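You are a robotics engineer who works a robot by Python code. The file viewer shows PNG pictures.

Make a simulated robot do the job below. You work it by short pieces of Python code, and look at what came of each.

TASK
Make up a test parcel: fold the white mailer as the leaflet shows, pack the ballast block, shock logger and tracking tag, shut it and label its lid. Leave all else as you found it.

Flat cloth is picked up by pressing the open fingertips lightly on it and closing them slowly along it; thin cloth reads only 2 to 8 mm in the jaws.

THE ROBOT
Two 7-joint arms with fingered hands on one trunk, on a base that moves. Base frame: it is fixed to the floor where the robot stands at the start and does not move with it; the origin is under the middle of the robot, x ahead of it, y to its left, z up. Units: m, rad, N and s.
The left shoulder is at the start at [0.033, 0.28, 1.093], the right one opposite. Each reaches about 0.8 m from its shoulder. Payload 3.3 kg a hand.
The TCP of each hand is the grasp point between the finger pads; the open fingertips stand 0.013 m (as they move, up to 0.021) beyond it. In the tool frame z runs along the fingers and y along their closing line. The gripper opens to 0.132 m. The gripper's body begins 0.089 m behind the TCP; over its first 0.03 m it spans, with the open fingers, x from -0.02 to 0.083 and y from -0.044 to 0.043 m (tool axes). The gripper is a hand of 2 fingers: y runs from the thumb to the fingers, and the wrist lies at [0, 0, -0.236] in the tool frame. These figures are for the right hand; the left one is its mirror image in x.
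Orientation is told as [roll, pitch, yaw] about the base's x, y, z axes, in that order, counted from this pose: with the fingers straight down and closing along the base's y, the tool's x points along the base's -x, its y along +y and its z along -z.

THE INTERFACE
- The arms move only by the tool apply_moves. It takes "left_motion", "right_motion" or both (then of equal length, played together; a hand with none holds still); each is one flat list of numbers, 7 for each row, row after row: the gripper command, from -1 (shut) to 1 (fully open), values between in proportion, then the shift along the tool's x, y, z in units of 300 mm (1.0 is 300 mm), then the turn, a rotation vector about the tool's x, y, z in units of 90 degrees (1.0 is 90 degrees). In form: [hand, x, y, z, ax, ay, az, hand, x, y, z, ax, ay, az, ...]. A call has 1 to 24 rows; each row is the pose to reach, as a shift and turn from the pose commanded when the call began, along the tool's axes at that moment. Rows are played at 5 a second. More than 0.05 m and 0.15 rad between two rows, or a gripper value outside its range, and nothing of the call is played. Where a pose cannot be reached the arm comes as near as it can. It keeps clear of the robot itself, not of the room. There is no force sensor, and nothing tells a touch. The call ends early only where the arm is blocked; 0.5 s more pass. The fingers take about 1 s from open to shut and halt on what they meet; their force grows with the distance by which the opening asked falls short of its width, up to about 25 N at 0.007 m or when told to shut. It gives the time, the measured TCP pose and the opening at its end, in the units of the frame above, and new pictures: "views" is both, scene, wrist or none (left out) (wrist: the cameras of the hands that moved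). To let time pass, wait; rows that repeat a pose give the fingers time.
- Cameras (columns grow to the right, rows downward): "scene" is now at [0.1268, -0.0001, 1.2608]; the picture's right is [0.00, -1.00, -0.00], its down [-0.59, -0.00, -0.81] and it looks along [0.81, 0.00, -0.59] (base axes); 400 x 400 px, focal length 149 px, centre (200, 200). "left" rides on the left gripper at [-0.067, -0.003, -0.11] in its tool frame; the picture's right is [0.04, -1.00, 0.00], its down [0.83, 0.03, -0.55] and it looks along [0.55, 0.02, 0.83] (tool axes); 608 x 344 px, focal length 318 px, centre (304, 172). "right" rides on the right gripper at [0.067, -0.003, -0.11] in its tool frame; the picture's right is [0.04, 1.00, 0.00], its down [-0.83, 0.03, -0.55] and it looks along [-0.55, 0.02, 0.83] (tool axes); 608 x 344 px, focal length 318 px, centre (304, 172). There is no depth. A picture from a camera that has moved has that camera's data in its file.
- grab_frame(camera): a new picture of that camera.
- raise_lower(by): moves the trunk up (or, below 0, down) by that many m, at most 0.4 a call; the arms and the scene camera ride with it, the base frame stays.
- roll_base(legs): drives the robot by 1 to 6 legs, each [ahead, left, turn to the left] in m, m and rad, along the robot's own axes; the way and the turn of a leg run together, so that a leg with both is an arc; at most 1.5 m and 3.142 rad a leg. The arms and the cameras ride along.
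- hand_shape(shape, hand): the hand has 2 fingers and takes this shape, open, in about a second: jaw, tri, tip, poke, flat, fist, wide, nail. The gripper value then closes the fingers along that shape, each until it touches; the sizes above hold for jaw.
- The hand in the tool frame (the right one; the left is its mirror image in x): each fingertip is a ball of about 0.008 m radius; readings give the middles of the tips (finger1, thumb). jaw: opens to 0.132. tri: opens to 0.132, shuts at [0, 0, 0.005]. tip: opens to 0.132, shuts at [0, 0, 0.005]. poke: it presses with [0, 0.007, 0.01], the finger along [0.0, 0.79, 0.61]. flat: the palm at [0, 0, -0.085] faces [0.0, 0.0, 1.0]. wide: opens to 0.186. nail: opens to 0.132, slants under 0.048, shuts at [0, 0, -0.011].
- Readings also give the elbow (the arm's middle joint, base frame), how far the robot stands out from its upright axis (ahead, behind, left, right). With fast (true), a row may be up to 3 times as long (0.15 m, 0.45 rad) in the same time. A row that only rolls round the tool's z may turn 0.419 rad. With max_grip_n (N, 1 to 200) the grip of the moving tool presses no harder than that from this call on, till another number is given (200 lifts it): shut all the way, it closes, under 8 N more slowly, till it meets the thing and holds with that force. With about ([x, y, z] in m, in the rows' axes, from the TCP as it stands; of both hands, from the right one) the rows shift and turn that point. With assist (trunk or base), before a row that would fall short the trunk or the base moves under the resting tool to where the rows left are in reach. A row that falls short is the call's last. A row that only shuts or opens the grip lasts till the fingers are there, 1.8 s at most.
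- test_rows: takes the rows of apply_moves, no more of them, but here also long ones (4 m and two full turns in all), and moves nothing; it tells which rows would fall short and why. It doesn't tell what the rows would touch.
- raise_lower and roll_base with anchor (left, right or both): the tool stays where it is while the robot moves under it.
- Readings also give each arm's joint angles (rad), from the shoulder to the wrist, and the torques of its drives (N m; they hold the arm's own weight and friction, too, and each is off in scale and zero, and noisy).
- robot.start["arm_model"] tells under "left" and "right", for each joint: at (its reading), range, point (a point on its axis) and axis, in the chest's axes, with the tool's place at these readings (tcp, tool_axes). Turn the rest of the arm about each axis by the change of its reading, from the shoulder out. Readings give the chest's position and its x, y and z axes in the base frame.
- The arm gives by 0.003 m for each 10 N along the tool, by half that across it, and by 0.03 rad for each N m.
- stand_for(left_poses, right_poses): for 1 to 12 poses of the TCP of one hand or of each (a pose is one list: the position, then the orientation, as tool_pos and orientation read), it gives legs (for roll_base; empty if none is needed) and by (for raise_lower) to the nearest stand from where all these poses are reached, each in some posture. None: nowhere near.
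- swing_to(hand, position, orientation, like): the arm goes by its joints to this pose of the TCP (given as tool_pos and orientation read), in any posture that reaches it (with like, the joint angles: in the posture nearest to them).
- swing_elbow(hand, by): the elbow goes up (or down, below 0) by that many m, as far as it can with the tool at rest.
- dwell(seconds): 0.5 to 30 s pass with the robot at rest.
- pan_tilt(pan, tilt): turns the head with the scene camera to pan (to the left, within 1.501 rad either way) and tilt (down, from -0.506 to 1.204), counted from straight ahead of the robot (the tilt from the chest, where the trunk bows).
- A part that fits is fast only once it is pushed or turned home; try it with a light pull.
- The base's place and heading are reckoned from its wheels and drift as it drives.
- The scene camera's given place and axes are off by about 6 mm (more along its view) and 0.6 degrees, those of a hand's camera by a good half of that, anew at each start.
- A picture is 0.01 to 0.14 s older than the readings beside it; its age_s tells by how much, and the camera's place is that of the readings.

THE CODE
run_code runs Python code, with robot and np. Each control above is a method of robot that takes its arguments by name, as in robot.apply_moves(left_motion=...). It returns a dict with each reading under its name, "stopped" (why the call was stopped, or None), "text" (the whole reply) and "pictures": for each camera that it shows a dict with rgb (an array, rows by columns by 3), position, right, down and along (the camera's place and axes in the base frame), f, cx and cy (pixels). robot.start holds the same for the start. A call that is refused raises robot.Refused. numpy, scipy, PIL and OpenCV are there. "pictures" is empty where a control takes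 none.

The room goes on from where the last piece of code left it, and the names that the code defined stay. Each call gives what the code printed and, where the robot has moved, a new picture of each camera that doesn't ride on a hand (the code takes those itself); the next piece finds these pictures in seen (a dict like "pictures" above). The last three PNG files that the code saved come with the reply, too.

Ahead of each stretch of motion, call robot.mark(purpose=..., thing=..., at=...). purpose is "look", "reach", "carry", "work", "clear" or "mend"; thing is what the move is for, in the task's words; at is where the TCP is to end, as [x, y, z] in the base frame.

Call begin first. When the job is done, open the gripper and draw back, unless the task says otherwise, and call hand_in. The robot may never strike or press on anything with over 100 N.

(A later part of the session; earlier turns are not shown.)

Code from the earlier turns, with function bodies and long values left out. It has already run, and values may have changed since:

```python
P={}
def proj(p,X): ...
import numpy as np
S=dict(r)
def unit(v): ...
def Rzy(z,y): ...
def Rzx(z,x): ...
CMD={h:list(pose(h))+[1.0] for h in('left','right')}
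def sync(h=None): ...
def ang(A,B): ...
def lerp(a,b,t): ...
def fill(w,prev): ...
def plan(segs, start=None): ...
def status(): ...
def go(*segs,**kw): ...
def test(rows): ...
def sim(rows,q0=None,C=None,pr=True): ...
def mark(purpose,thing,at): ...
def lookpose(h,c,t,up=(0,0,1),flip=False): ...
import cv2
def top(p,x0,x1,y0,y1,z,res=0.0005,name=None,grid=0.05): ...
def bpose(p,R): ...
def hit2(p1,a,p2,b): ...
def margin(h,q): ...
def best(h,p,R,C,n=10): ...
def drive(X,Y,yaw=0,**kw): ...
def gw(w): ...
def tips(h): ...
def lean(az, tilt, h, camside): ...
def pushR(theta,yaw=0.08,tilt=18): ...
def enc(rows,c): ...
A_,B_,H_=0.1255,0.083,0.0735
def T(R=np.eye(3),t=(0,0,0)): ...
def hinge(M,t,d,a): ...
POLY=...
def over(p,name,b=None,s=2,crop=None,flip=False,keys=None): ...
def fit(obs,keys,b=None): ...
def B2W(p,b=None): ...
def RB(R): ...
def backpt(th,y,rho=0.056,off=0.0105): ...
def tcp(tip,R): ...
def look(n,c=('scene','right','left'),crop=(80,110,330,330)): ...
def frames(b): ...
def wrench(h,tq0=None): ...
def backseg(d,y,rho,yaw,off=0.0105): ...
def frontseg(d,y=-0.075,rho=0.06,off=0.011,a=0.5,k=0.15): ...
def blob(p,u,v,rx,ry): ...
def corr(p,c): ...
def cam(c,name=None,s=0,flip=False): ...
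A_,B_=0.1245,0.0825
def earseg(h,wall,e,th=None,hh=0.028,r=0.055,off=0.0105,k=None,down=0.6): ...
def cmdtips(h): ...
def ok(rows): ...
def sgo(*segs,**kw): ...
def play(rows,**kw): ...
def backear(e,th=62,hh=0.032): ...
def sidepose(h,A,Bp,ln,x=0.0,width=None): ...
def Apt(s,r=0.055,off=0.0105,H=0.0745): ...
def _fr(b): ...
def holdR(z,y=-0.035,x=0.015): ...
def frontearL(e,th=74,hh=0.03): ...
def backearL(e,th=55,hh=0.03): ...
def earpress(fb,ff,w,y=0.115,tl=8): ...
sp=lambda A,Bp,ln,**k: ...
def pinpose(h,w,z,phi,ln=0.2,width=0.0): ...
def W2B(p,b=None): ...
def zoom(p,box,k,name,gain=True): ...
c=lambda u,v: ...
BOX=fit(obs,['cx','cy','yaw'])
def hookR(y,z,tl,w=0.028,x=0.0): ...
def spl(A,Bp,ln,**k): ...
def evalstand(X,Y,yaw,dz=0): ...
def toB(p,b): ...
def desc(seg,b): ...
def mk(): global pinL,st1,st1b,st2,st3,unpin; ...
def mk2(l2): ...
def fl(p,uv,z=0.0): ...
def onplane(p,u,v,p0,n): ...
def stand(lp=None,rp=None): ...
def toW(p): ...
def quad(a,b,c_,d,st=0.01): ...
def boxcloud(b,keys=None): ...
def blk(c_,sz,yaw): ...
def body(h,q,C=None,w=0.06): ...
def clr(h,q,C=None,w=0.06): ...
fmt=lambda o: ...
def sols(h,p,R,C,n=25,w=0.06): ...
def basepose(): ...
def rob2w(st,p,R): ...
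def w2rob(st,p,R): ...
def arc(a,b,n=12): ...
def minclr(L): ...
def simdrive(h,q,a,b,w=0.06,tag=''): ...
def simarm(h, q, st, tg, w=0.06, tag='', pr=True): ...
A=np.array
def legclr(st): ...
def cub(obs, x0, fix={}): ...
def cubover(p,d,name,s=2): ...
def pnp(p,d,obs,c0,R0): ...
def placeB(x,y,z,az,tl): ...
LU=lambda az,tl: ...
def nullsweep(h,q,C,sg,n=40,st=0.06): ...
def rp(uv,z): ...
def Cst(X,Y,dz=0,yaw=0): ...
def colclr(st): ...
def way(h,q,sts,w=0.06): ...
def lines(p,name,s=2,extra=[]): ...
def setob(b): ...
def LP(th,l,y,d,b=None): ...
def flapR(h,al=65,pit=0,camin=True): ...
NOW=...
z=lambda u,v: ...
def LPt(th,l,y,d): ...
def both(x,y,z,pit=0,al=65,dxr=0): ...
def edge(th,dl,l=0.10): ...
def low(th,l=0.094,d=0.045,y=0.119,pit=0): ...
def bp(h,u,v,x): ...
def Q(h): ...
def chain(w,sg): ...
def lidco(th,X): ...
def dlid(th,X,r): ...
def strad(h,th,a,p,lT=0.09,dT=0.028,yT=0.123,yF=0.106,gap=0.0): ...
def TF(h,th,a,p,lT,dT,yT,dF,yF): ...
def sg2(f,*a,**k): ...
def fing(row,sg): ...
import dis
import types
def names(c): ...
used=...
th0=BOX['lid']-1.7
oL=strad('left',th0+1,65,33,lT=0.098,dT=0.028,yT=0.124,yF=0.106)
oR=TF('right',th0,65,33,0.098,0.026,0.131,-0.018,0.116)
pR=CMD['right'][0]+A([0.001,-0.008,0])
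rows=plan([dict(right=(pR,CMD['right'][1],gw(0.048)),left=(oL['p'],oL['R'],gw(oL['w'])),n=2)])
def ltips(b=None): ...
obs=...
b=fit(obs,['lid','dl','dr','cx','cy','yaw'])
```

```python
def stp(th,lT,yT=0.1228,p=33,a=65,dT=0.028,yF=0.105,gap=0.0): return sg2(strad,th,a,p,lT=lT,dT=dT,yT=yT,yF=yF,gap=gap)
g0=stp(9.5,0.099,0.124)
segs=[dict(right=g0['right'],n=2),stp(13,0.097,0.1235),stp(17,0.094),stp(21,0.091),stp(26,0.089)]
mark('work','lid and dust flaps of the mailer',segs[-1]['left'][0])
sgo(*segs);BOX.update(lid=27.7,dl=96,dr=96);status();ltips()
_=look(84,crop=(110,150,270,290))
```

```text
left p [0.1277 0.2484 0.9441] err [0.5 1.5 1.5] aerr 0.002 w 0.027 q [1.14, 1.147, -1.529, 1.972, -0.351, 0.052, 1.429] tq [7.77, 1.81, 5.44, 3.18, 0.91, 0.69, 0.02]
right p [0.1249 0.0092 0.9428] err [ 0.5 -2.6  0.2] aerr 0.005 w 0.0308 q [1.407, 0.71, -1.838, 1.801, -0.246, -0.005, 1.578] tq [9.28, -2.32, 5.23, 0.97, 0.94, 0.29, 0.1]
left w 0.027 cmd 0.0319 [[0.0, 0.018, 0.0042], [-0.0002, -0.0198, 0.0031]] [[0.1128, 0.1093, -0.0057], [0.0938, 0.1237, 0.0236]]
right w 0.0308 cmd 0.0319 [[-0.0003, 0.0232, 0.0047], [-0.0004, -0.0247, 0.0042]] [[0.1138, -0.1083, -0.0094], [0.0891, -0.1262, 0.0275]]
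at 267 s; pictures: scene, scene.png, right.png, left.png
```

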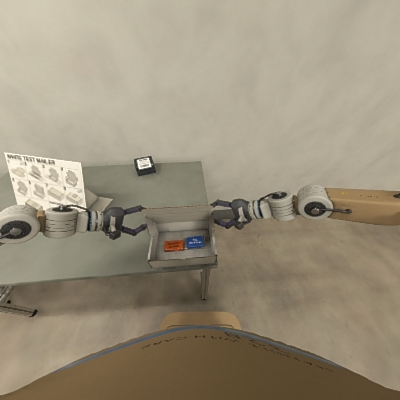

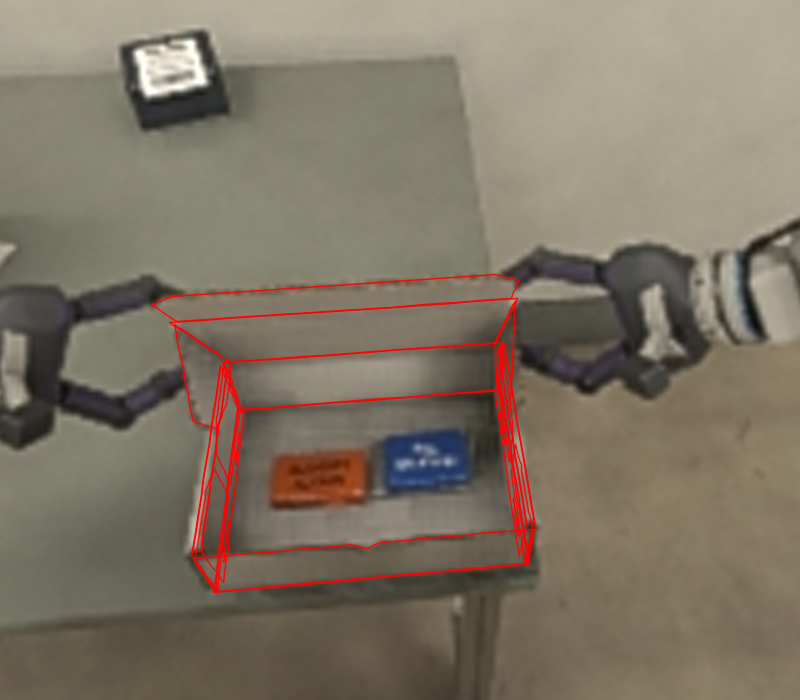

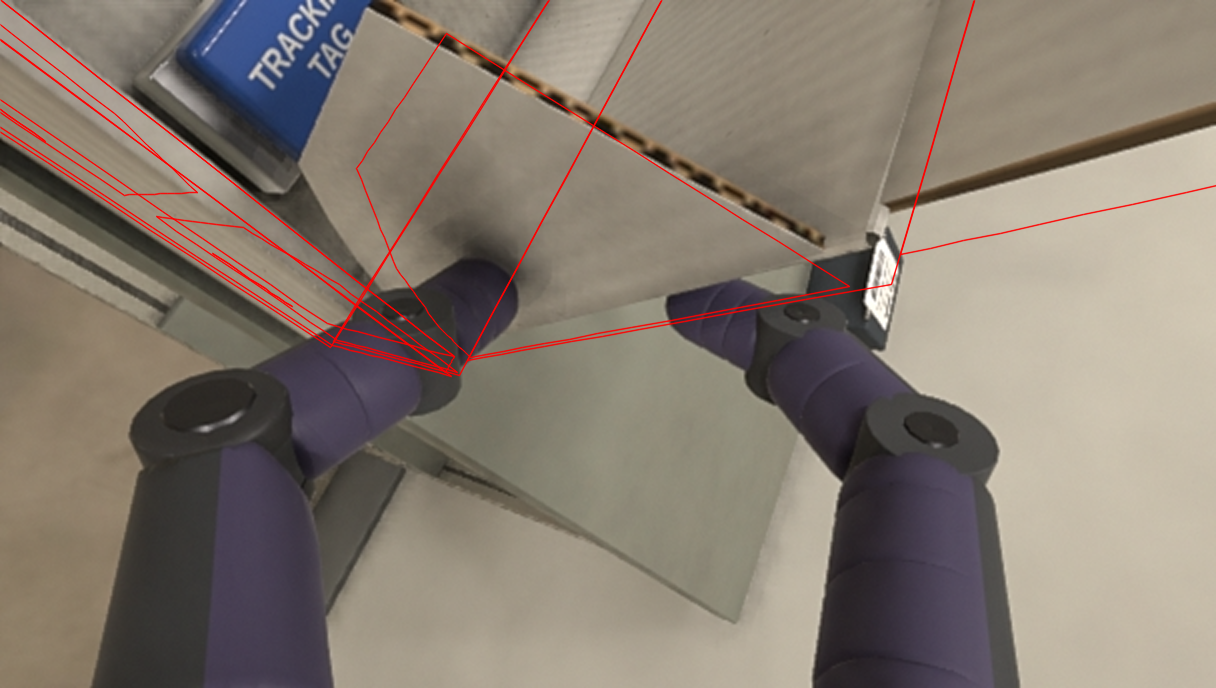

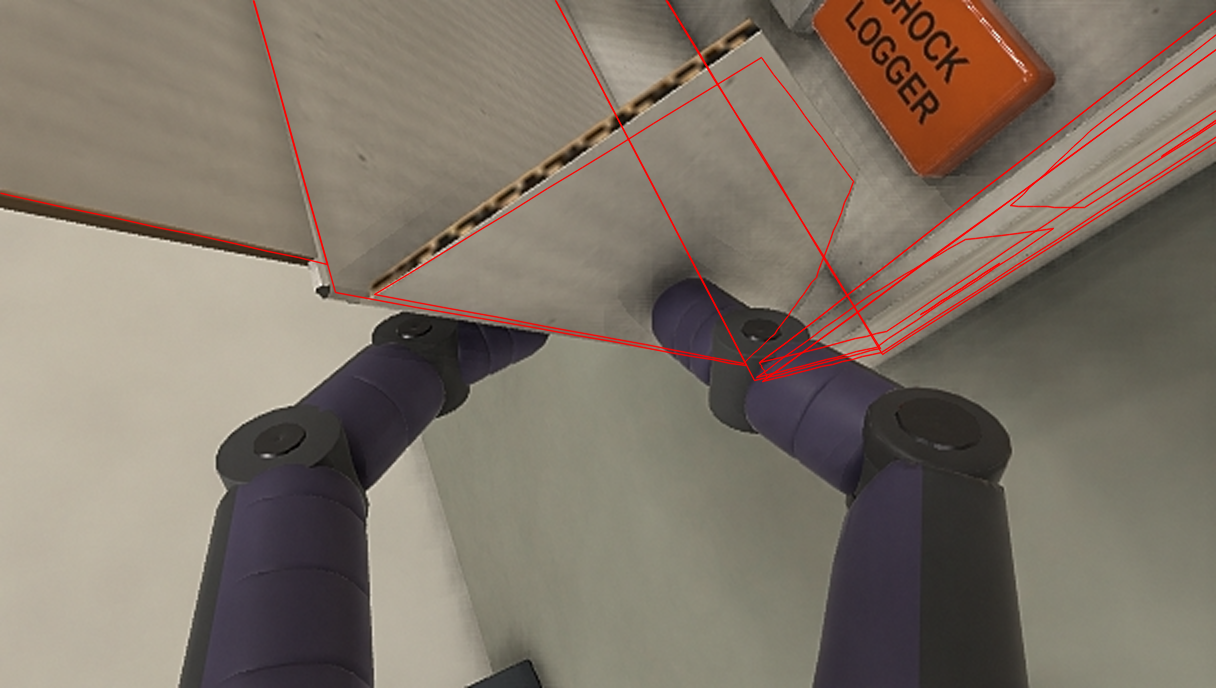

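```python
obs=[(P['r84'],2,'lid',0.162,-0.117,(873,239)),(P['r84'],2,'dr',0.129,-0.063,(370,3)),(P['r84'],2,'dr',0.069,-0.063,(300,160)),
(P['l84'],2,'lid',0.162,0.117,(323,291)),(P['l84'],2,'dl',0.129,0.063,(756,25)),(P['l84'],2,'dl',0.069,0.063,(856,174))]
b=fit(obs,['lid','dl','dr','cx','cy','yaw'])
BOX.update(b);setob(BOX);ltips()
over(P['r84'],'right.png',b);over(P['l84'],'left.png',b)
over(P['s84'],'scene.png',b,s=8,crop=(135,175,235,275))
```

```text
{'lid': 27.5436, 'dl': 99.5347, 'dr': 88.3492, 'cx': 0.0895, 'cy': 0.1301, 'yaw': -0.0462} res [ 6.5  0.6 -0.  -0.8 -0.5  0.8  5.8 -3.4  1.3  4.7 -2.9 -5.3]
left w 0.027 cmd 0.0319 [[0.0, 0.018, 0.0042], [-0.0002, -0.0198, 0.0031]] [[0.1118, 0.1105, -0.0076], [0.0929, 0.1243, 0.0222]]
right w 0.0308 cmd 0.0319 [[-0.0003, 0.0232, 0.0047], [-0.0004, -0.0247, 0.0042]] [[0.1095, -0.1068, -0.018], [0.0844, -0.1255, 0.0183]]
at 267 s; pictures: right.png, left.png, scene.png
```

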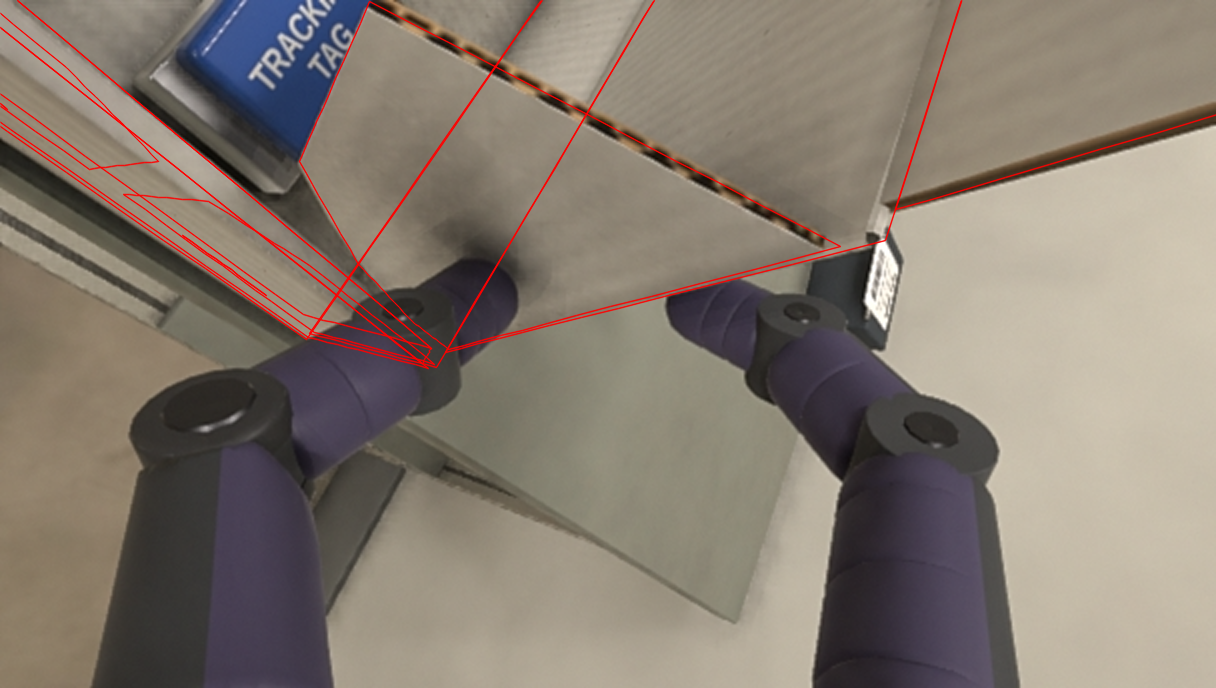

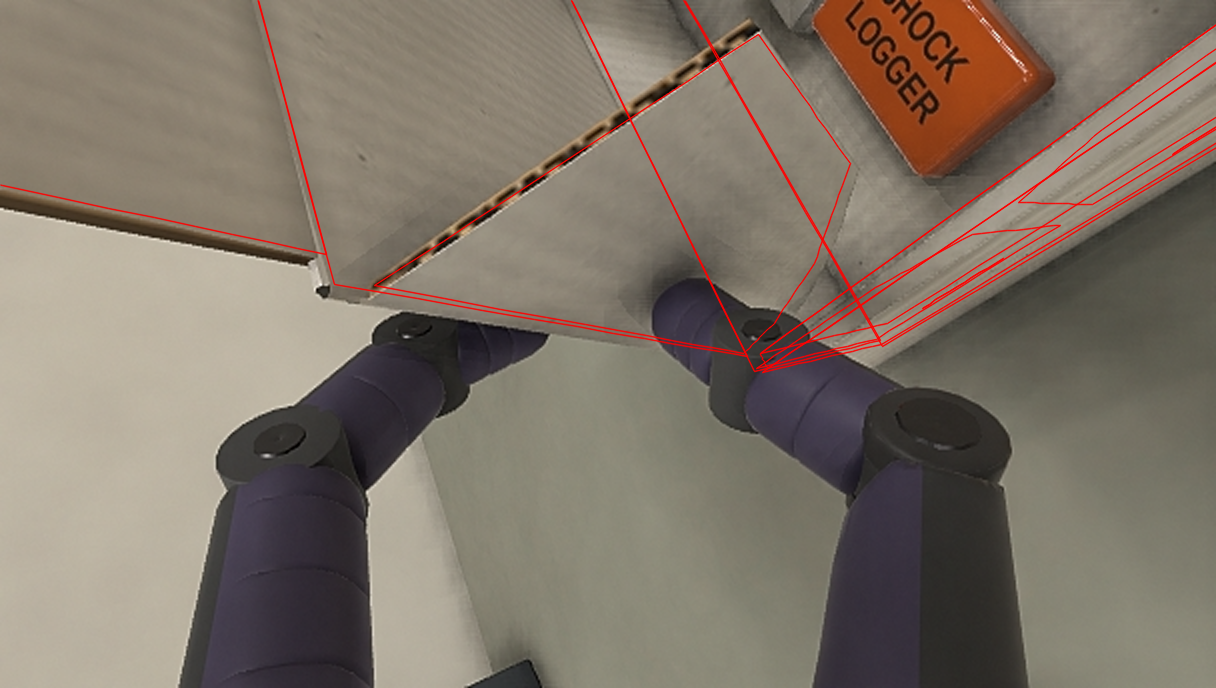

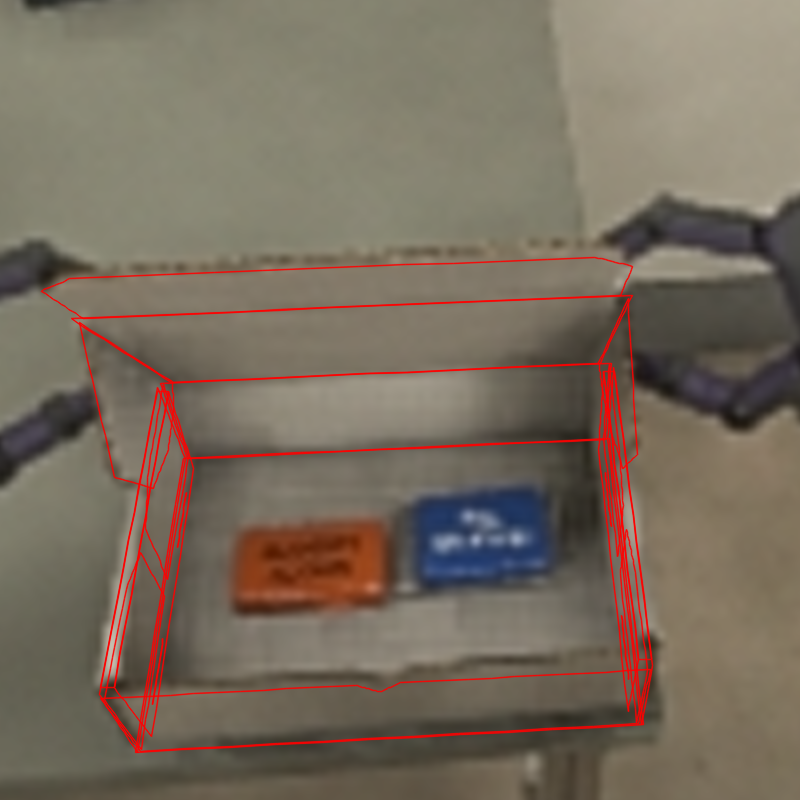

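```python
BOX.update(cx=0.0915,cy=0.1303,yaw=-0.032)
def stp2(th,lT,yl=0.1232,yr=0.1210,p=33,dT=0.029):
    return dict(left=stp(th,lT,yl,p=p,dT=dT)['left'],right=stp(th,lT,yr,p=p,dT=dT,yF=0.104)['right'])
segs=[stp2(27,0.090),stp2(31,0.090),stp2(36,0.090),stp2(41,0.090,p=32),stp2(46,0.090,p=32)]
print({h:segs[0][h][0]-CMD[h][0] for h in CMD})
mark('work','lid and dust flaps of the mailer',segs[-1]['left'][0])
sgo(*segs);BOX.update(lid=47.7,dl=96,dr=96);status();ltips()
_=look(85,crop=(110,150,270,290))
```

```text
{'left': array([-0.0042,  0.0002, -0.0003]), 'right': array([-0.0087,  0.0015, -0.001 ])}
left p [0.1013 0.2488 0.9148] err [-0.2  1.  -0.7] aerr 0.005 w 0.0274 q [1.056, 1.162, -1.604, 1.986, -0.229, 0.047, 1.225] tq [8.63, 3.22, 5.88, 3.45, 0.87, 0.59, 0.13]
right p [0.0957 0.0127 0.9169] err [ 1.  -1.3  1.9] aerr 0.004 w 0.0243 q [1.293, 0.745, -1.869, 1.873, -0.134, -0.098, 1.421] tq [7.77, -0.93, 4.05, 1.11, 0.63, 0.24, 0.09]
left w 0.0274 cmd 0.0280 [[-0.0005, 0.0212, 0.0047], [-0.0001, -0.022, 0.0051]] [[0.1039, 0.1063, -0.0075], [0.0898, 0.1238, 0.0294]]
right w 0.0243 cmd 0.0271 [[0.0004, 0.017, 0.004], [-0.0003, -0.0169, 0.0025]] [[0.1027, -0.1077, -0.0072], [0.0933, -0.1222, 0.022]]
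at 269 s; pictures: scene, scene.png, right.png, left.png
```

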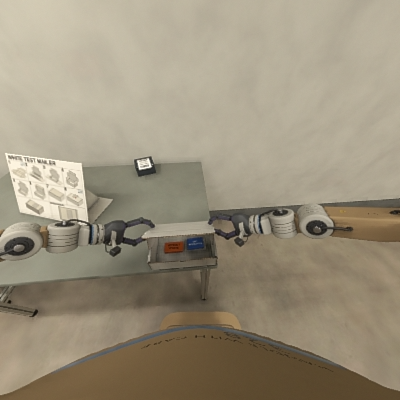

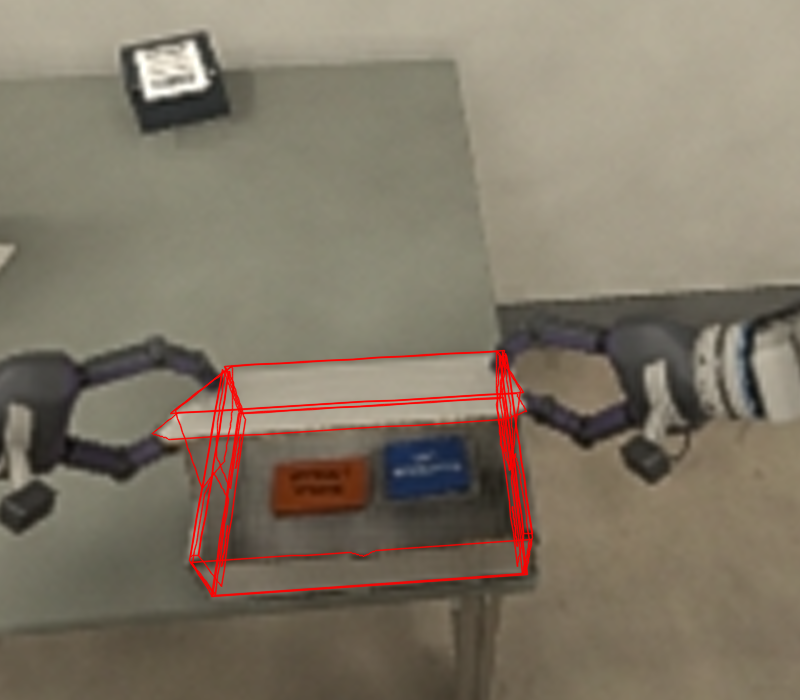

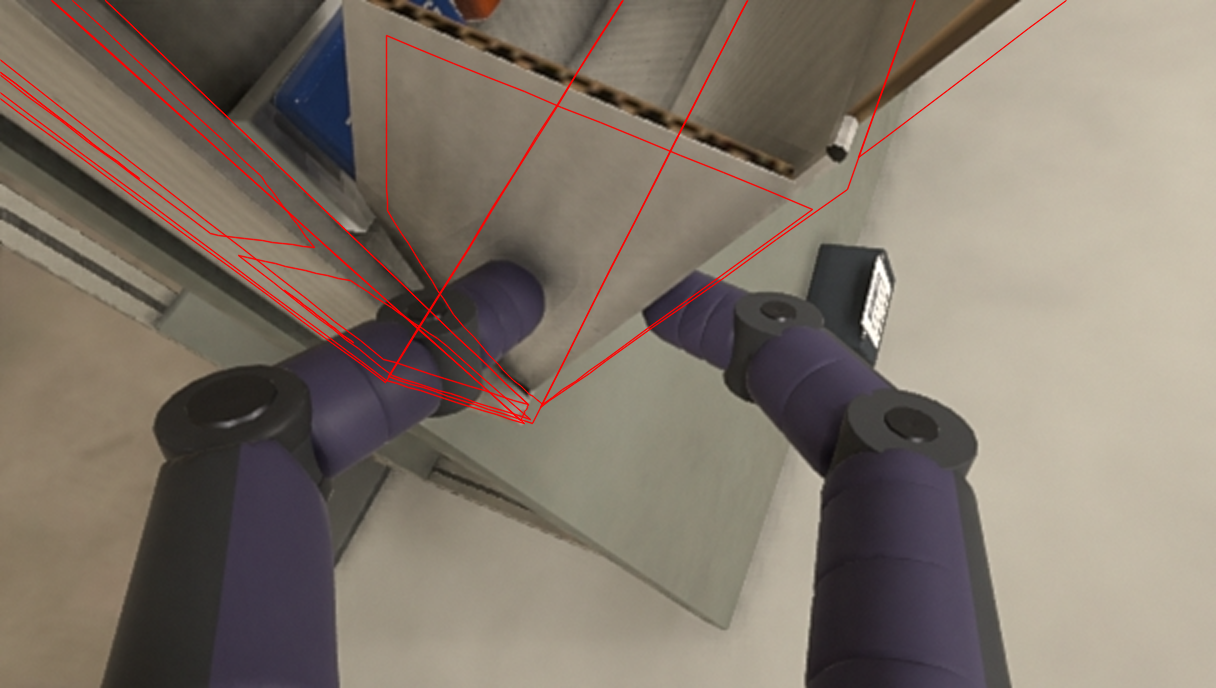

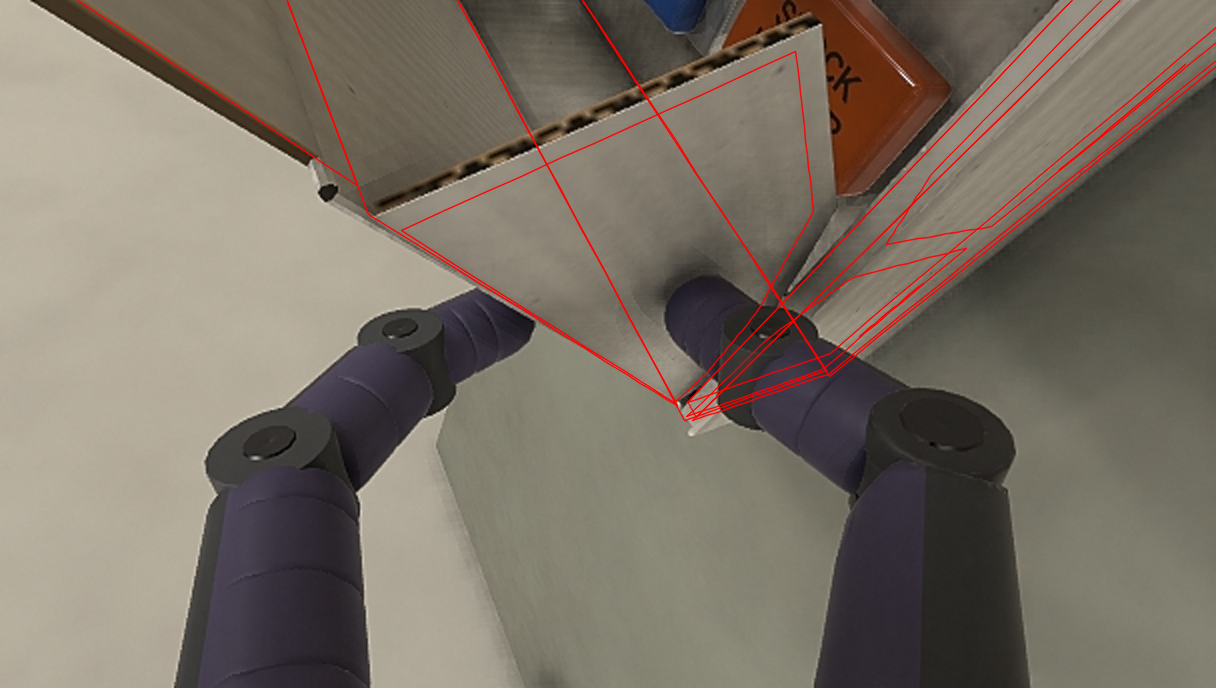

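```python
obs=[(P['r85'],2,'lid',0.162,-0.117,(838,152)),(P['r85'],2,'dr',0.069,-0.063,(357,185)),(P['r85'],2,'lid',0.0,-0.117,(530,394)),
(P['l85'],2,'lid',0.162,0.117,(328,191)),(P['l85'],2,'dl',0.129,0.063,(815,18)),(P['l85'],2,'dl',0.069,0.063,(836,203)),(P['l85'],2,'lid',0.0,0.117,(679,406))]
b=fit(obs,['lid','dl','dr','cx','cy','yaw'])
b3=fit(obs,['lid','dl','dr','cx','cy','yaw','z'])
ltips(b3)
over(P['r85'],'right.png',b3);over(P['l85'],'left.png',b3)
over(P['s85'],'scene.png',b3,s=8,crop=(135,195,235,280))
for h,k in(('right','r85'),('left','l85')):
    print(h,[np.round(proj(P[k],t)*2) for t in tips(h)])
print(H_,B_,A_,POLY['f'])
```

```text
{'lid': 46.6957, 'dl': 93.2252, 'dr': 95.6608, 'cx': 0.0836, 'cy': 0.1291, 'yaw': -0.0429} res [10.6 -0.7  2.5  2.4 -2.7  4.2 11.  -4.1  0.4  3.6 -3.1 -2.8  1.4 -7.3]
{'lid': 46.5463, 'dl': 93.2352, 'dr': 95.6873, 'cx': 0.0835, 'cy': 0.1291, 'yaw': -0.043, 'z': 0.7786} res [10.4 -0.2  2.2  2.  -3.2  3.9 11.2 -3.6  0.5  3.5 -2.8 -3.   1.9 -7.6]
left w 0.0274 cmd 0.0280 [[-0.0005, 0.0212, 0.0047], [-0.0001, -0.022, 0.0051]] [[0.0995, 0.108, -0.0105], [0.0848, 0.1254, 0.0262]]
right w 0.0243 cmd 0.0271 [[0.0004, 0.017, 0.004], [-0.0003, -0.0169, 0.0025]] [[0.0966, -0.1059, -0.0119], [0.0865, -0.1205, 0.017]]
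right [array([699., 308.]), array([535., 309.])]
left [array([510., 309.]), array([708., 304.])]
0.0735 0.0825 0.1245 [(0, -0.123), (-0.0735, -0.123), (-0.0735, -0.01), (-0.0635, 0), (-0.0735, 0.01), (-0.0735, 0.123), (0, 0.123)]
at 269 s; pictures: right.png, left.png, scene.png
```

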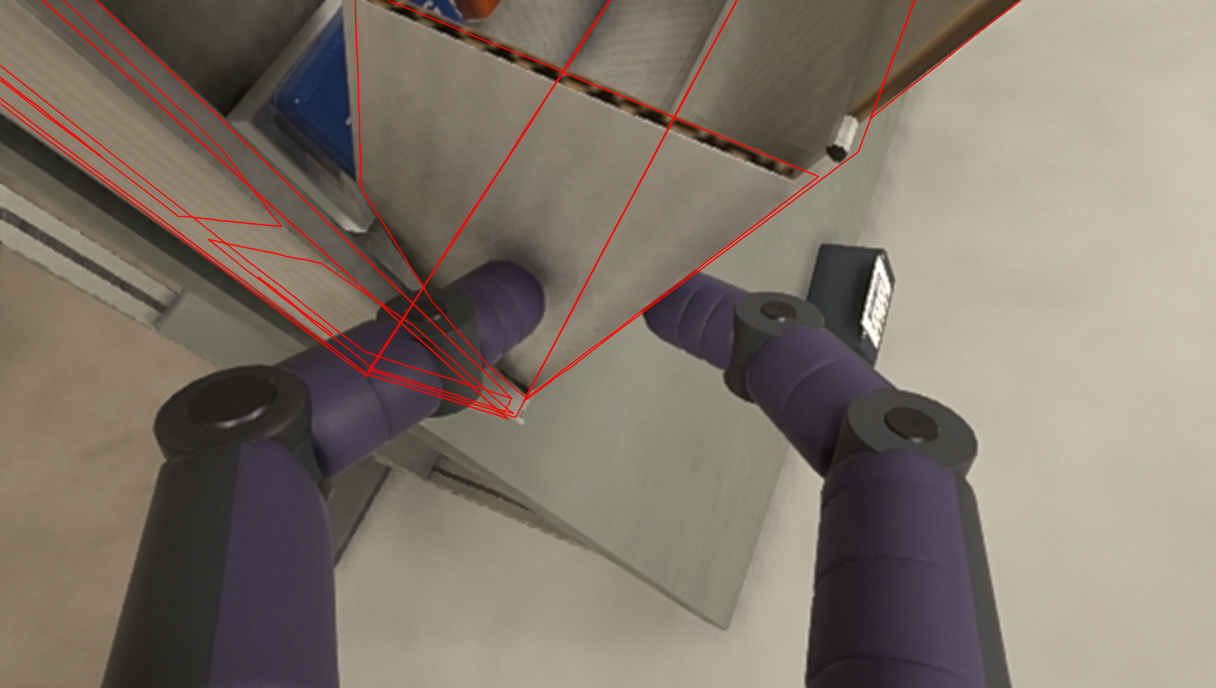

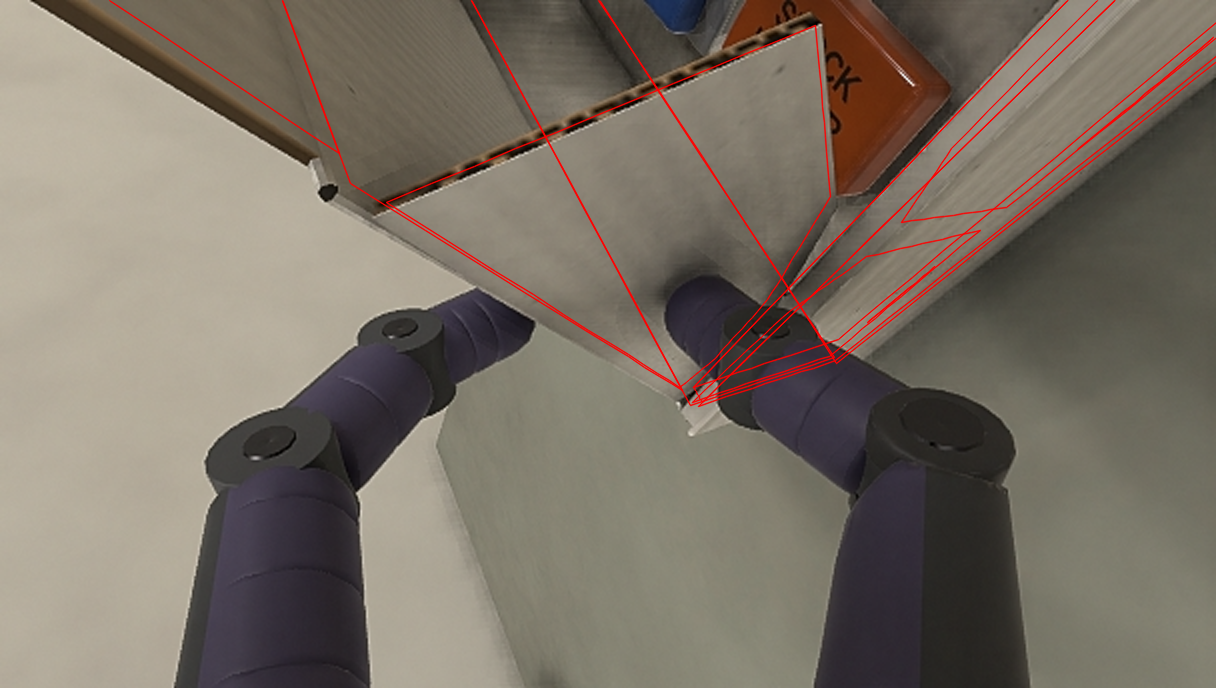

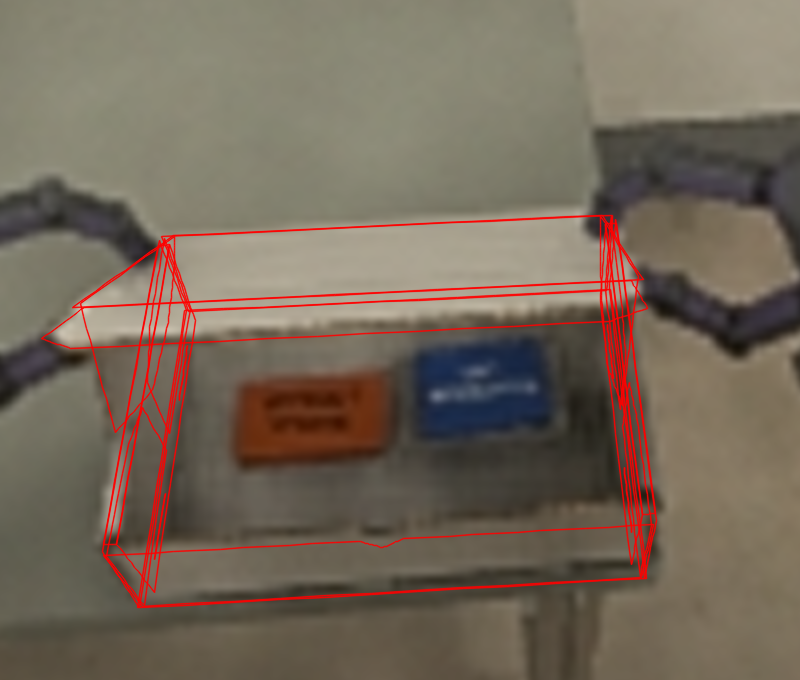

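```python
BOX.update(b);BOX.update(cx=0.0840,cy=0.1291,yaw=-0.040);setob(BOX)
def TP(th,be,r,y,n=0):
    f=np.radians(th+be);return LPt(th,0.162,y,0)+r*A([-np.sin(f),0,np.cos(f)])+n*A([np.cos(f),0,np.sin(f)])
def zdir(h,a,p):
    s=1 if h=='left' else -1;a=np.radians(a);p=np.radians(p)
    return A([np.cos(a)*np.cos(p),-s*np.sin(a)*np.cos(p),-np.sin(p)])
def pinch(th,be,ga,r=0.042,y=-0.094,a=72,p=10,g=-1):
    z=zdir('right',a,p);f=np.radians(th+be+ga);u=A([np.cos(f),0,np.sin(f)]);u[1]=-(u@z)/z[1];u/=np.linalg.norm(u)
    R=np.c_[np.cross(u,z),u,z];return (B2W(TP(th,be,r,y)-0.004*z),RB(R),g)
def panel_gap(row,w,b,keys):
    p,R,g=row;F=frames(b);out={}
    for sg,nm in((1,'F'),(-1,'T')):
        L,r_=chain(w,sg);X=p+L@R.T
        for k in keys:
            c=(np.c_[X,np.ones(len(X))]@np.linalg.inv(F[k]).T)[:,:3];poly=np.float32(POLY[k])*1000
            d2=A([max(0,-cv2.pointPolygonTest(poly,(float(x*1000),float(y*1000)),True))/1000 for x,y,_ in c])
            out[nm+k]=round(float((np.hypot(d2,c[:,2])-r_-0.0015).min()),4)
    return out
path=[(53,0,0,10),(53,0,22,10),(53,8,34,9),(53,20,36,7),(53.5,35,32,5),(54,50,26,3),(54,62,23,1),(54,72,21,0)]
q=Q('right');C=Cst(*NOW)
q=simarm('right',q,NOW,[pinch(53,0,0,y=-0.140)[:2]],w=0.04,tag='pre')
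for th,be,ga,p in path:
    row=pinch(th,be,ga,p=p);q=simarm('right',q,NOW,[row[:2]],w=0.0,tag=str((be,ga)))
    print('   ',panel_gap(row,0.019/np.cos(np.radians(ga))-0.017,dict(BOX,lid=th+1.7,tuck=be,dr=89),['dr','tuck','lid','sr']))
```

```text
pre rows 4 err 0.000 mar 0.42 box 0.000 leaf 0.587 disp 0.620 wall 0.689 table 1.000 q [ 1.05  1.07 -1.85  2.1   0.19  0.24  1.53] elb [-0.21 -0.43  1.14]
(0, 0) rows 2 err 0.000 mar 0.41 box 0.004 leaf 0.608 disp 0.684 wall 0.761 table 1.000 q [ 1.03  0.94 -1.84  2.11  0.21  0.09  1.53] elb [-0.18 -0.41  1.13]
    {'Fdr': 0.0446, 'Ftuck': -0.0009, 'Flid': 0.0329, 'Fsr': 0.1249, 'Tdr': 0.0453, 'Ttuck': 0.0009, 'Tlid': 0.0333, 'Tsr': 0.0928}
(0, 22) rows 3 err 0.000 mar 0.41 box 0.005 leaf 0.608 disp 0.685 wall 0.765 table 1.000 q [ 1.05  0.93 -1.87  2.11  0.23  0.09  1.12] elb [-0.18 -0.41  1.13]
    {'Fdr': 0.0485, 'Ftuck': -0.0009, 'Flid': 0.0365, 'Fsr': 0.1273, 'Tdr': 0.0401, 'Ttuck': 0.0009, 'Tlid': 0.0294, 'Tsr': 0.0834}
(8, 34) rows 3 err 0.000 mar 0.41 box 0.008 leaf 0.609 disp 0.688 wall 0.770 table 1.000 q [ 1.04  0.92 -1.9   2.09  0.27  0.12  0.74] elb [-0.18 -0.41  1.13]
    {'Fdr': 0.0512, 'Ftuck': -0.0011, 'Flid': 0.0388, 'Fsr': 0.1242, 'Tdr': 0.0358, 'Ttuck': 0.0007, 'Tlid': 0.027, 'Tsr': 0.076}
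(20, 36) rows 2 err 0.000 mar 0.44 box 0.021 leaf 0.610 disp 0.688 wall 0.773 table 1.000 q [ 1.    0.9  -1.93  2.05  0.34  0.17  0.47] elb [-0.18 -0.4   1.12]
    {'Fdr': 0.0518, 'Ftuck': -0.0012, 'Flid': 0.0394, 'Fsr': 0.1163, 'Tdr': 0.0325, 'Ttuck': 0.0007, 'Tlid': 0.0267, 'Tsr': 0.0688}
(35, 32) rows 2 err 0.000 mar 0.49 box 0.035 leaf 0.609 disp 0.688 wall 0.775 table 1.000 q [ 0.96  0.88 -1.95  1.99  0.4   0.23  0.26] elb [-0.18 -0.4   1.11]
    {'Fdr': 0.0507, 'Ftuck': -0.0012, 'Flid': 0.0386, 'Fsr': 0.1035, 'Tdr': 0.0279, 'Ttuck': 0.0007, 'Tlid': 0.0278, 'Tsr': 0.0591}
(50, 26) rows 2 err 0.000 mar 0.57 box 0.028 leaf 0.607 disp 0.685 wall 0.770 table 1.000 q [ 0.92  0.84 -1.97  1.91  0.47  0.3   0.1 ] elb [-0.18 -0.39  1.09]
    {'Fdr': 0.0478, 'Ftuck': -0.0013, 'Flid': 0.0375, 'Fsr': 0.0905, 'Tdr': 0.0218, 'Ttuck': 0.0007, 'Tlid': 0.0292, 'Tsr': 0.0498}
(62, 23) rows 2 err 0.000 mar 0.59 box 0.022 leaf 0.605 disp 0.681 wall 0.763 table 1.000 q [ 0.89  0.8  -1.98  1.83  0.52  0.36 -0.04] elb [-0.18 -0.38  1.08]
    {'Fdr': 0.0441, 'Ftuck': -0.0012, 'Flid': 0.0371, 'Fsr': 0.0815, 'Tdr': 0.0152, 'Ttuck': 0.0006, 'Tlid': 0.0298, 'Tsr': 0.045}
(72, 21) rows 1 err 0.000 mar 0.58 box 0.016 leaf 0.602 disp 0.677 wall 0.757 table 1.000 q [ 0.87  0.78 -1.98  1.77  0.56  0.39 -0.16] elb [-0.18 -0.38  1.08]
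    {'Fdr': 0.0401, 'Ftuck': -0.0012, 'Flid': 0.0368, 'Fsr': 0.0745, 'Tdr': 0.0093, 'Ttuck': 0.0006, 'Tlid': 0.0303, 'Tsr': 0.0428}
at 269 s; pictures: none, as the robot has not moved
```

```python
def L1(th,lT=0.094,yT=0.129,yF=0.104,p=36,a=65,dT=0.026,gap=0.0):
    o=strad('left',th,a,p,lT=lT,dT=dT,yT=yT,yF=yF,gap=gap);return (o['p'],o['R'],gw(o['w']))
pre=pinch(53,0,0,y=-0.136,g=gw(0.042))
pR,RR,_=CMD['right']
mid=lerp([pR,RR,gw(0.03)],list(pre),0.2);mid=(pR+A([-0.004,-0.028,0.012]),mid[1],gw(0.036))
l50=L1(49,0.087,0.128,p=34);l53=L1(53,0.088,0.130,p=36)
print(l50[0]-CMD['left'][0],l53[0]-CMD['left'][0],(l53[2]+1)*0.066)
segs=[dict(left=l50,right=mid,n=2),dict(left=l53,right=pre,v=0.03)]
rows=plan(segs)
for rl,rr in zip(rows['left'],rows['right']): print(panel_gap(rr,(rr[2]+1)*0.066,dict(BOX,lid=50,dr=88),['dr','tuck','lid']))
mark('reach','tuck of the mailer',pre[0])
sgo(*segs);BOX.update(lid=54.7,dl=89,dr=89);status();ltips()
_=look(86,crop=(110,170,270,300))
```

```text
[-0.0077  0.0005 -0.0036] [-0.0113  0.0016 -0.0091] 0.029709018966086055
{'Fdr': 0.0153, 'Ftuck': 0.0504, 'Flid': 0.0153, 'Tdr': 0.0071, 'Ttuck': 0.0663, 'Tlid': 0.0156}
{'Fdr': 0.0248, 'Ftuck': 0.0557, 'Flid': 0.0244, 'Tdr': 0.0207, 'Ttuck': 0.0685, 'Tlid': 0.0253}
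{'Fdr': 0.0214, 'Ftuck': 0.0353, 'Flid': 0.0209, 'Tdr': 0.0172, 'Ttuck': 0.0486, 'Tlid': 0.0275}
{'Fdr': 0.0183, 'Ftuck': 0.0214, 'Flid': 0.0177, 'Tdr': 0.0143, 'Ttuck': 0.0365, 'Tlid': 0.0309}
{'Fdr': 0.0267, 'Ftuck': 0.0189, 'Flid': 0.0215, 'Tdr': 0.0286, 'Ttuck': 0.0378, 'Tlid': 0.0368}
{'Fdr': 0.0459, 'Ftuck': 0.0176, 'Flid': 0.0393, 'Tdr': 0.0526, 'Ttuck': 0.0422, 'Tlid': 0.0534}
left p [0.0906 0.248  0.9066] err [ 0.3 -1.3  0.2] aerr 0.007 w 0.0307 q [1.094, 1.161, -1.62, 2.023, -0.3, -0.002, 1.026] tq [6.61, 4.32, 4.04, 2.51, -0.26, 0.04, 0.01]
right p [ 0.0008 -0.0105  0.9743] err [ 1.9 -3.1 -1.2] aerr 0.004 w 0.0418 q [1.052, 1.061, -1.862, 2.11, 0.201, 0.22, 1.525] tq [6.01, 0.9, 3.62, 2.21, 0.9, 0.38, 0.03]
left w 0.0307 cmd 0.0297 [[0.0002, 0.0236, 0.0052], [-0.0007, -0.0227, 0.0057]] [[0.1033, 0.1022, -0.0101], [0.0881, 0.1272, 0.0258]]
right w 0.0418 cmd 0.0420 [[-0.0004, 0.0294, 0.0053], [0.0003, -0.029, 0.005]] [[0.2006, -0.1393, -0.0292], [0.2015, -0.1367, 0.0291]]
at 271 s; pictures: scene, scene.png, right.png, left.png
```

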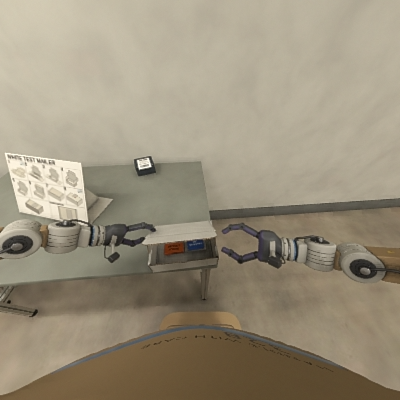

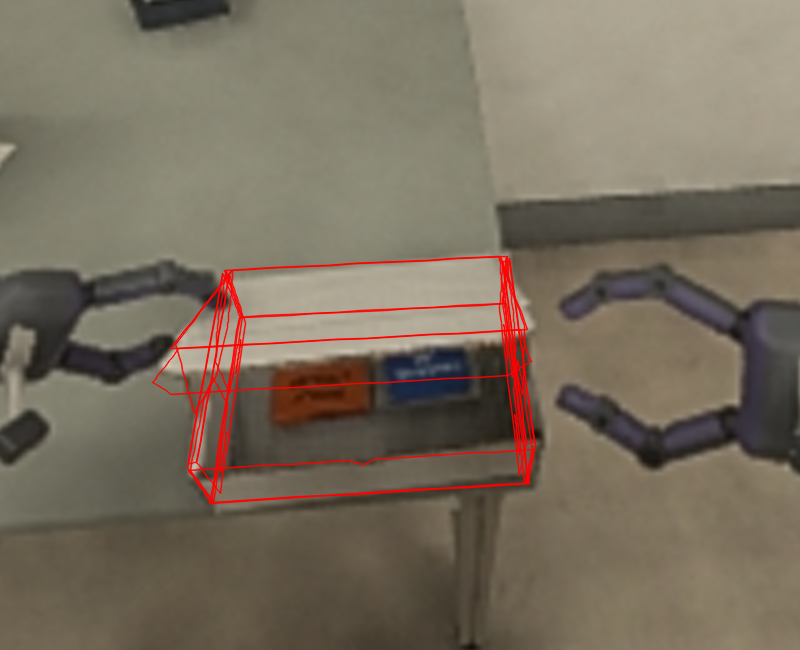

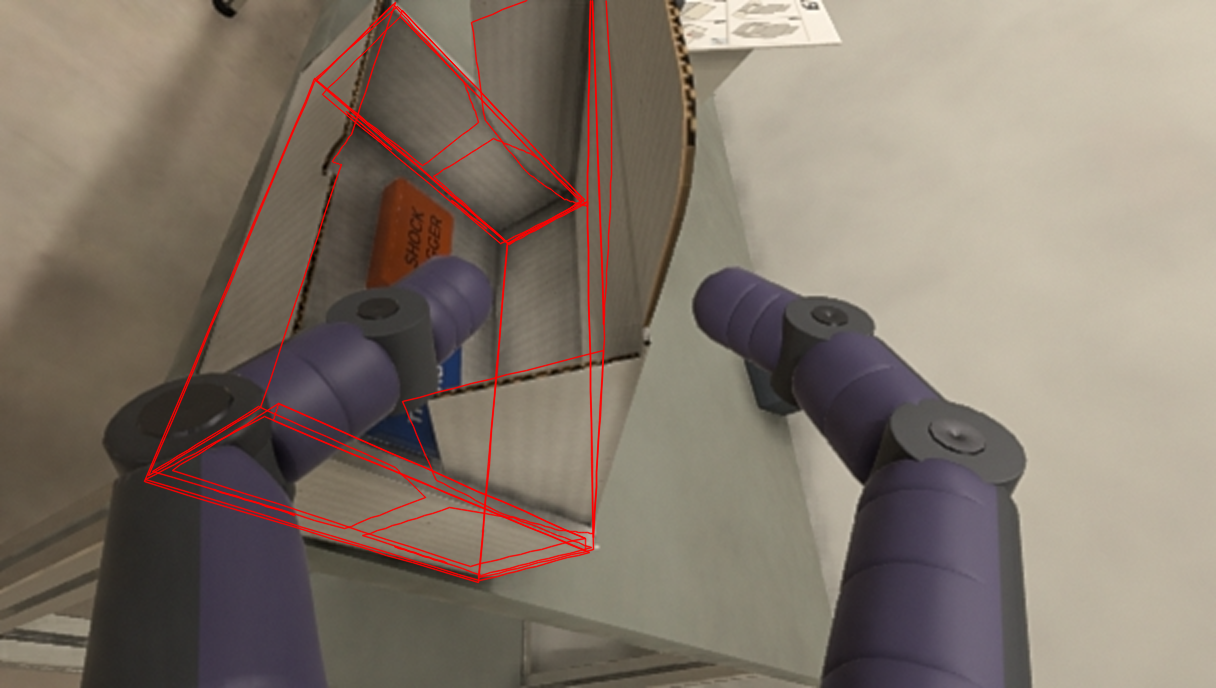

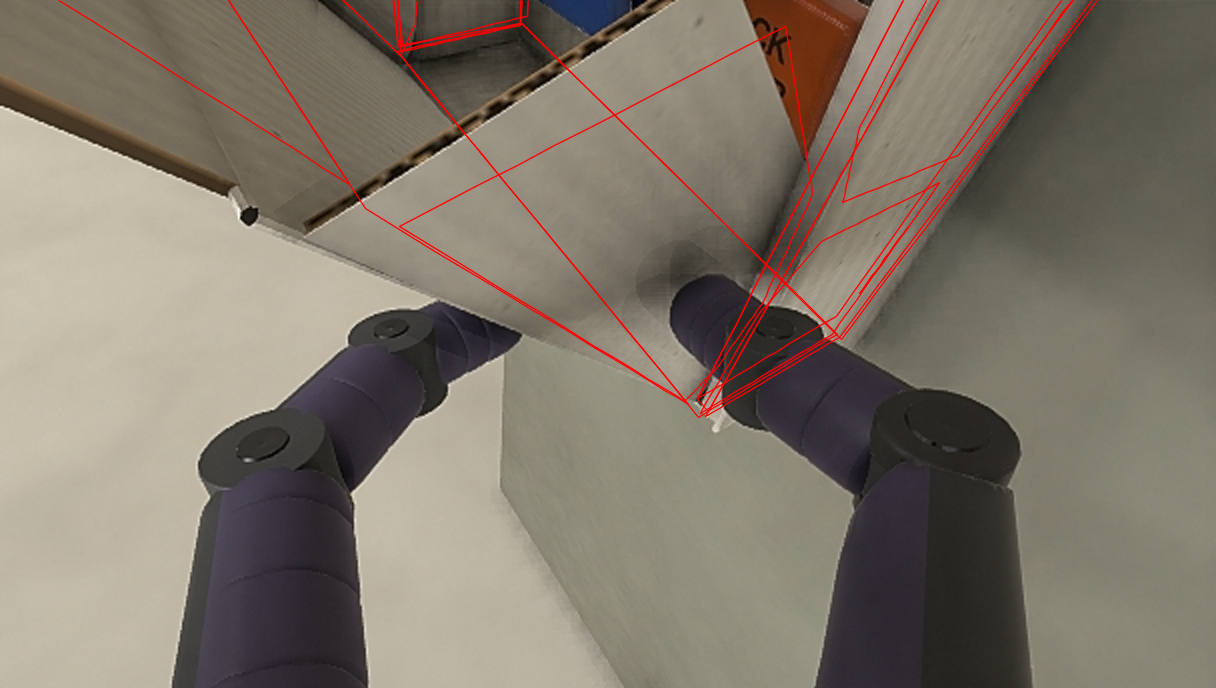

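```python
obs=[(P['r86'],2,'lid',0.162,-0.117,(646,341)),(P['r86'],2,'dr',0.129,-0.063,(406,404)),(P['r86'],2,'lid',0.0,-0.117,(593,527)),(P['r86'],2,'tuck',0.048,-0.112,(688,148)),(P['r86'],2,'dl',0.129,0.063,(471,22))]
obs=obs[:4]+[(P['r86'],2,'base',-0.0825,0.1245,(303,70)),(P['r86'],2,'base',0.0825,-0.1245,(485,582))]
bR=fit(obs,['lid','tuck','cx','cy','yaw','z'],dict(BOX,b=90))
obsL=[(P['l86'],2,'lid',0.162,0.117,(248,215)),(P['l86'],2,'lid',0.0,0.117,(697,405)),(P['l86'],2,'dl',0.069,0.063,(806,160))]
bL=fit(obsL,['lid','cx','cy','z'],bR)
ltips(bR);ltips(bL)
over(P['r86'],'right.png',bR);over(P['l86'],'left.png',bL);over(P['s86'],'scene.png',bR,s=8,crop=(135,195,235,280))
```

```text
{'lid': 50.7641, 'tuck': -3.4709, 'cx': 0.0714, 'cy': 0.1208, 'yaw': -0.0219, 'z': 0.7915} res [-1.2 -6.3  1.4 -4.3  3.6  6.3 -0.5  6.2 -0.8 -5.6 -1.9  2.3]
{'lid': 48.7642, 'cx': 0.0759, 'cy': 0.131, 'z': 0.7826} res [-0.5 -0.3 -0.9 -4.1  1.7  3.4]
left w 0.0307 cmd 0.0297 [[0.0002, 0.0236, 0.0052], [-0.0007, -0.0227, 0.0057]] [[0.0829, 0.1106, -0.0067], [0.066, 0.1358, 0.0283]]
right w 0.0418 cmd 0.0420 [[-0.0004, 0.0294, 0.0053], [0.0003, -0.029, 0.005]] [[0.1843, -0.1297, -0.0193], [0.1829, -0.1264, 0.039]]
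left w 0.0307 cmd 0.0297 [[0.0002, 0.0236, 0.0052], [-0.0007, -0.0227, 0.0057]] [[0.0922, 0.1003, -0.0077], [0.0741, 0.1255, 0.0267]]
right w 0.0418 cmd 0.0420 [[-0.0004, 0.0294, 0.0053], [0.0003, -0.029, 0.005]] [[0.1939, -0.14, -0.0168], [0.1905, -0.1367, 0.0415]]
at 271 s; pictures: right.png, left.png, scene.png
```

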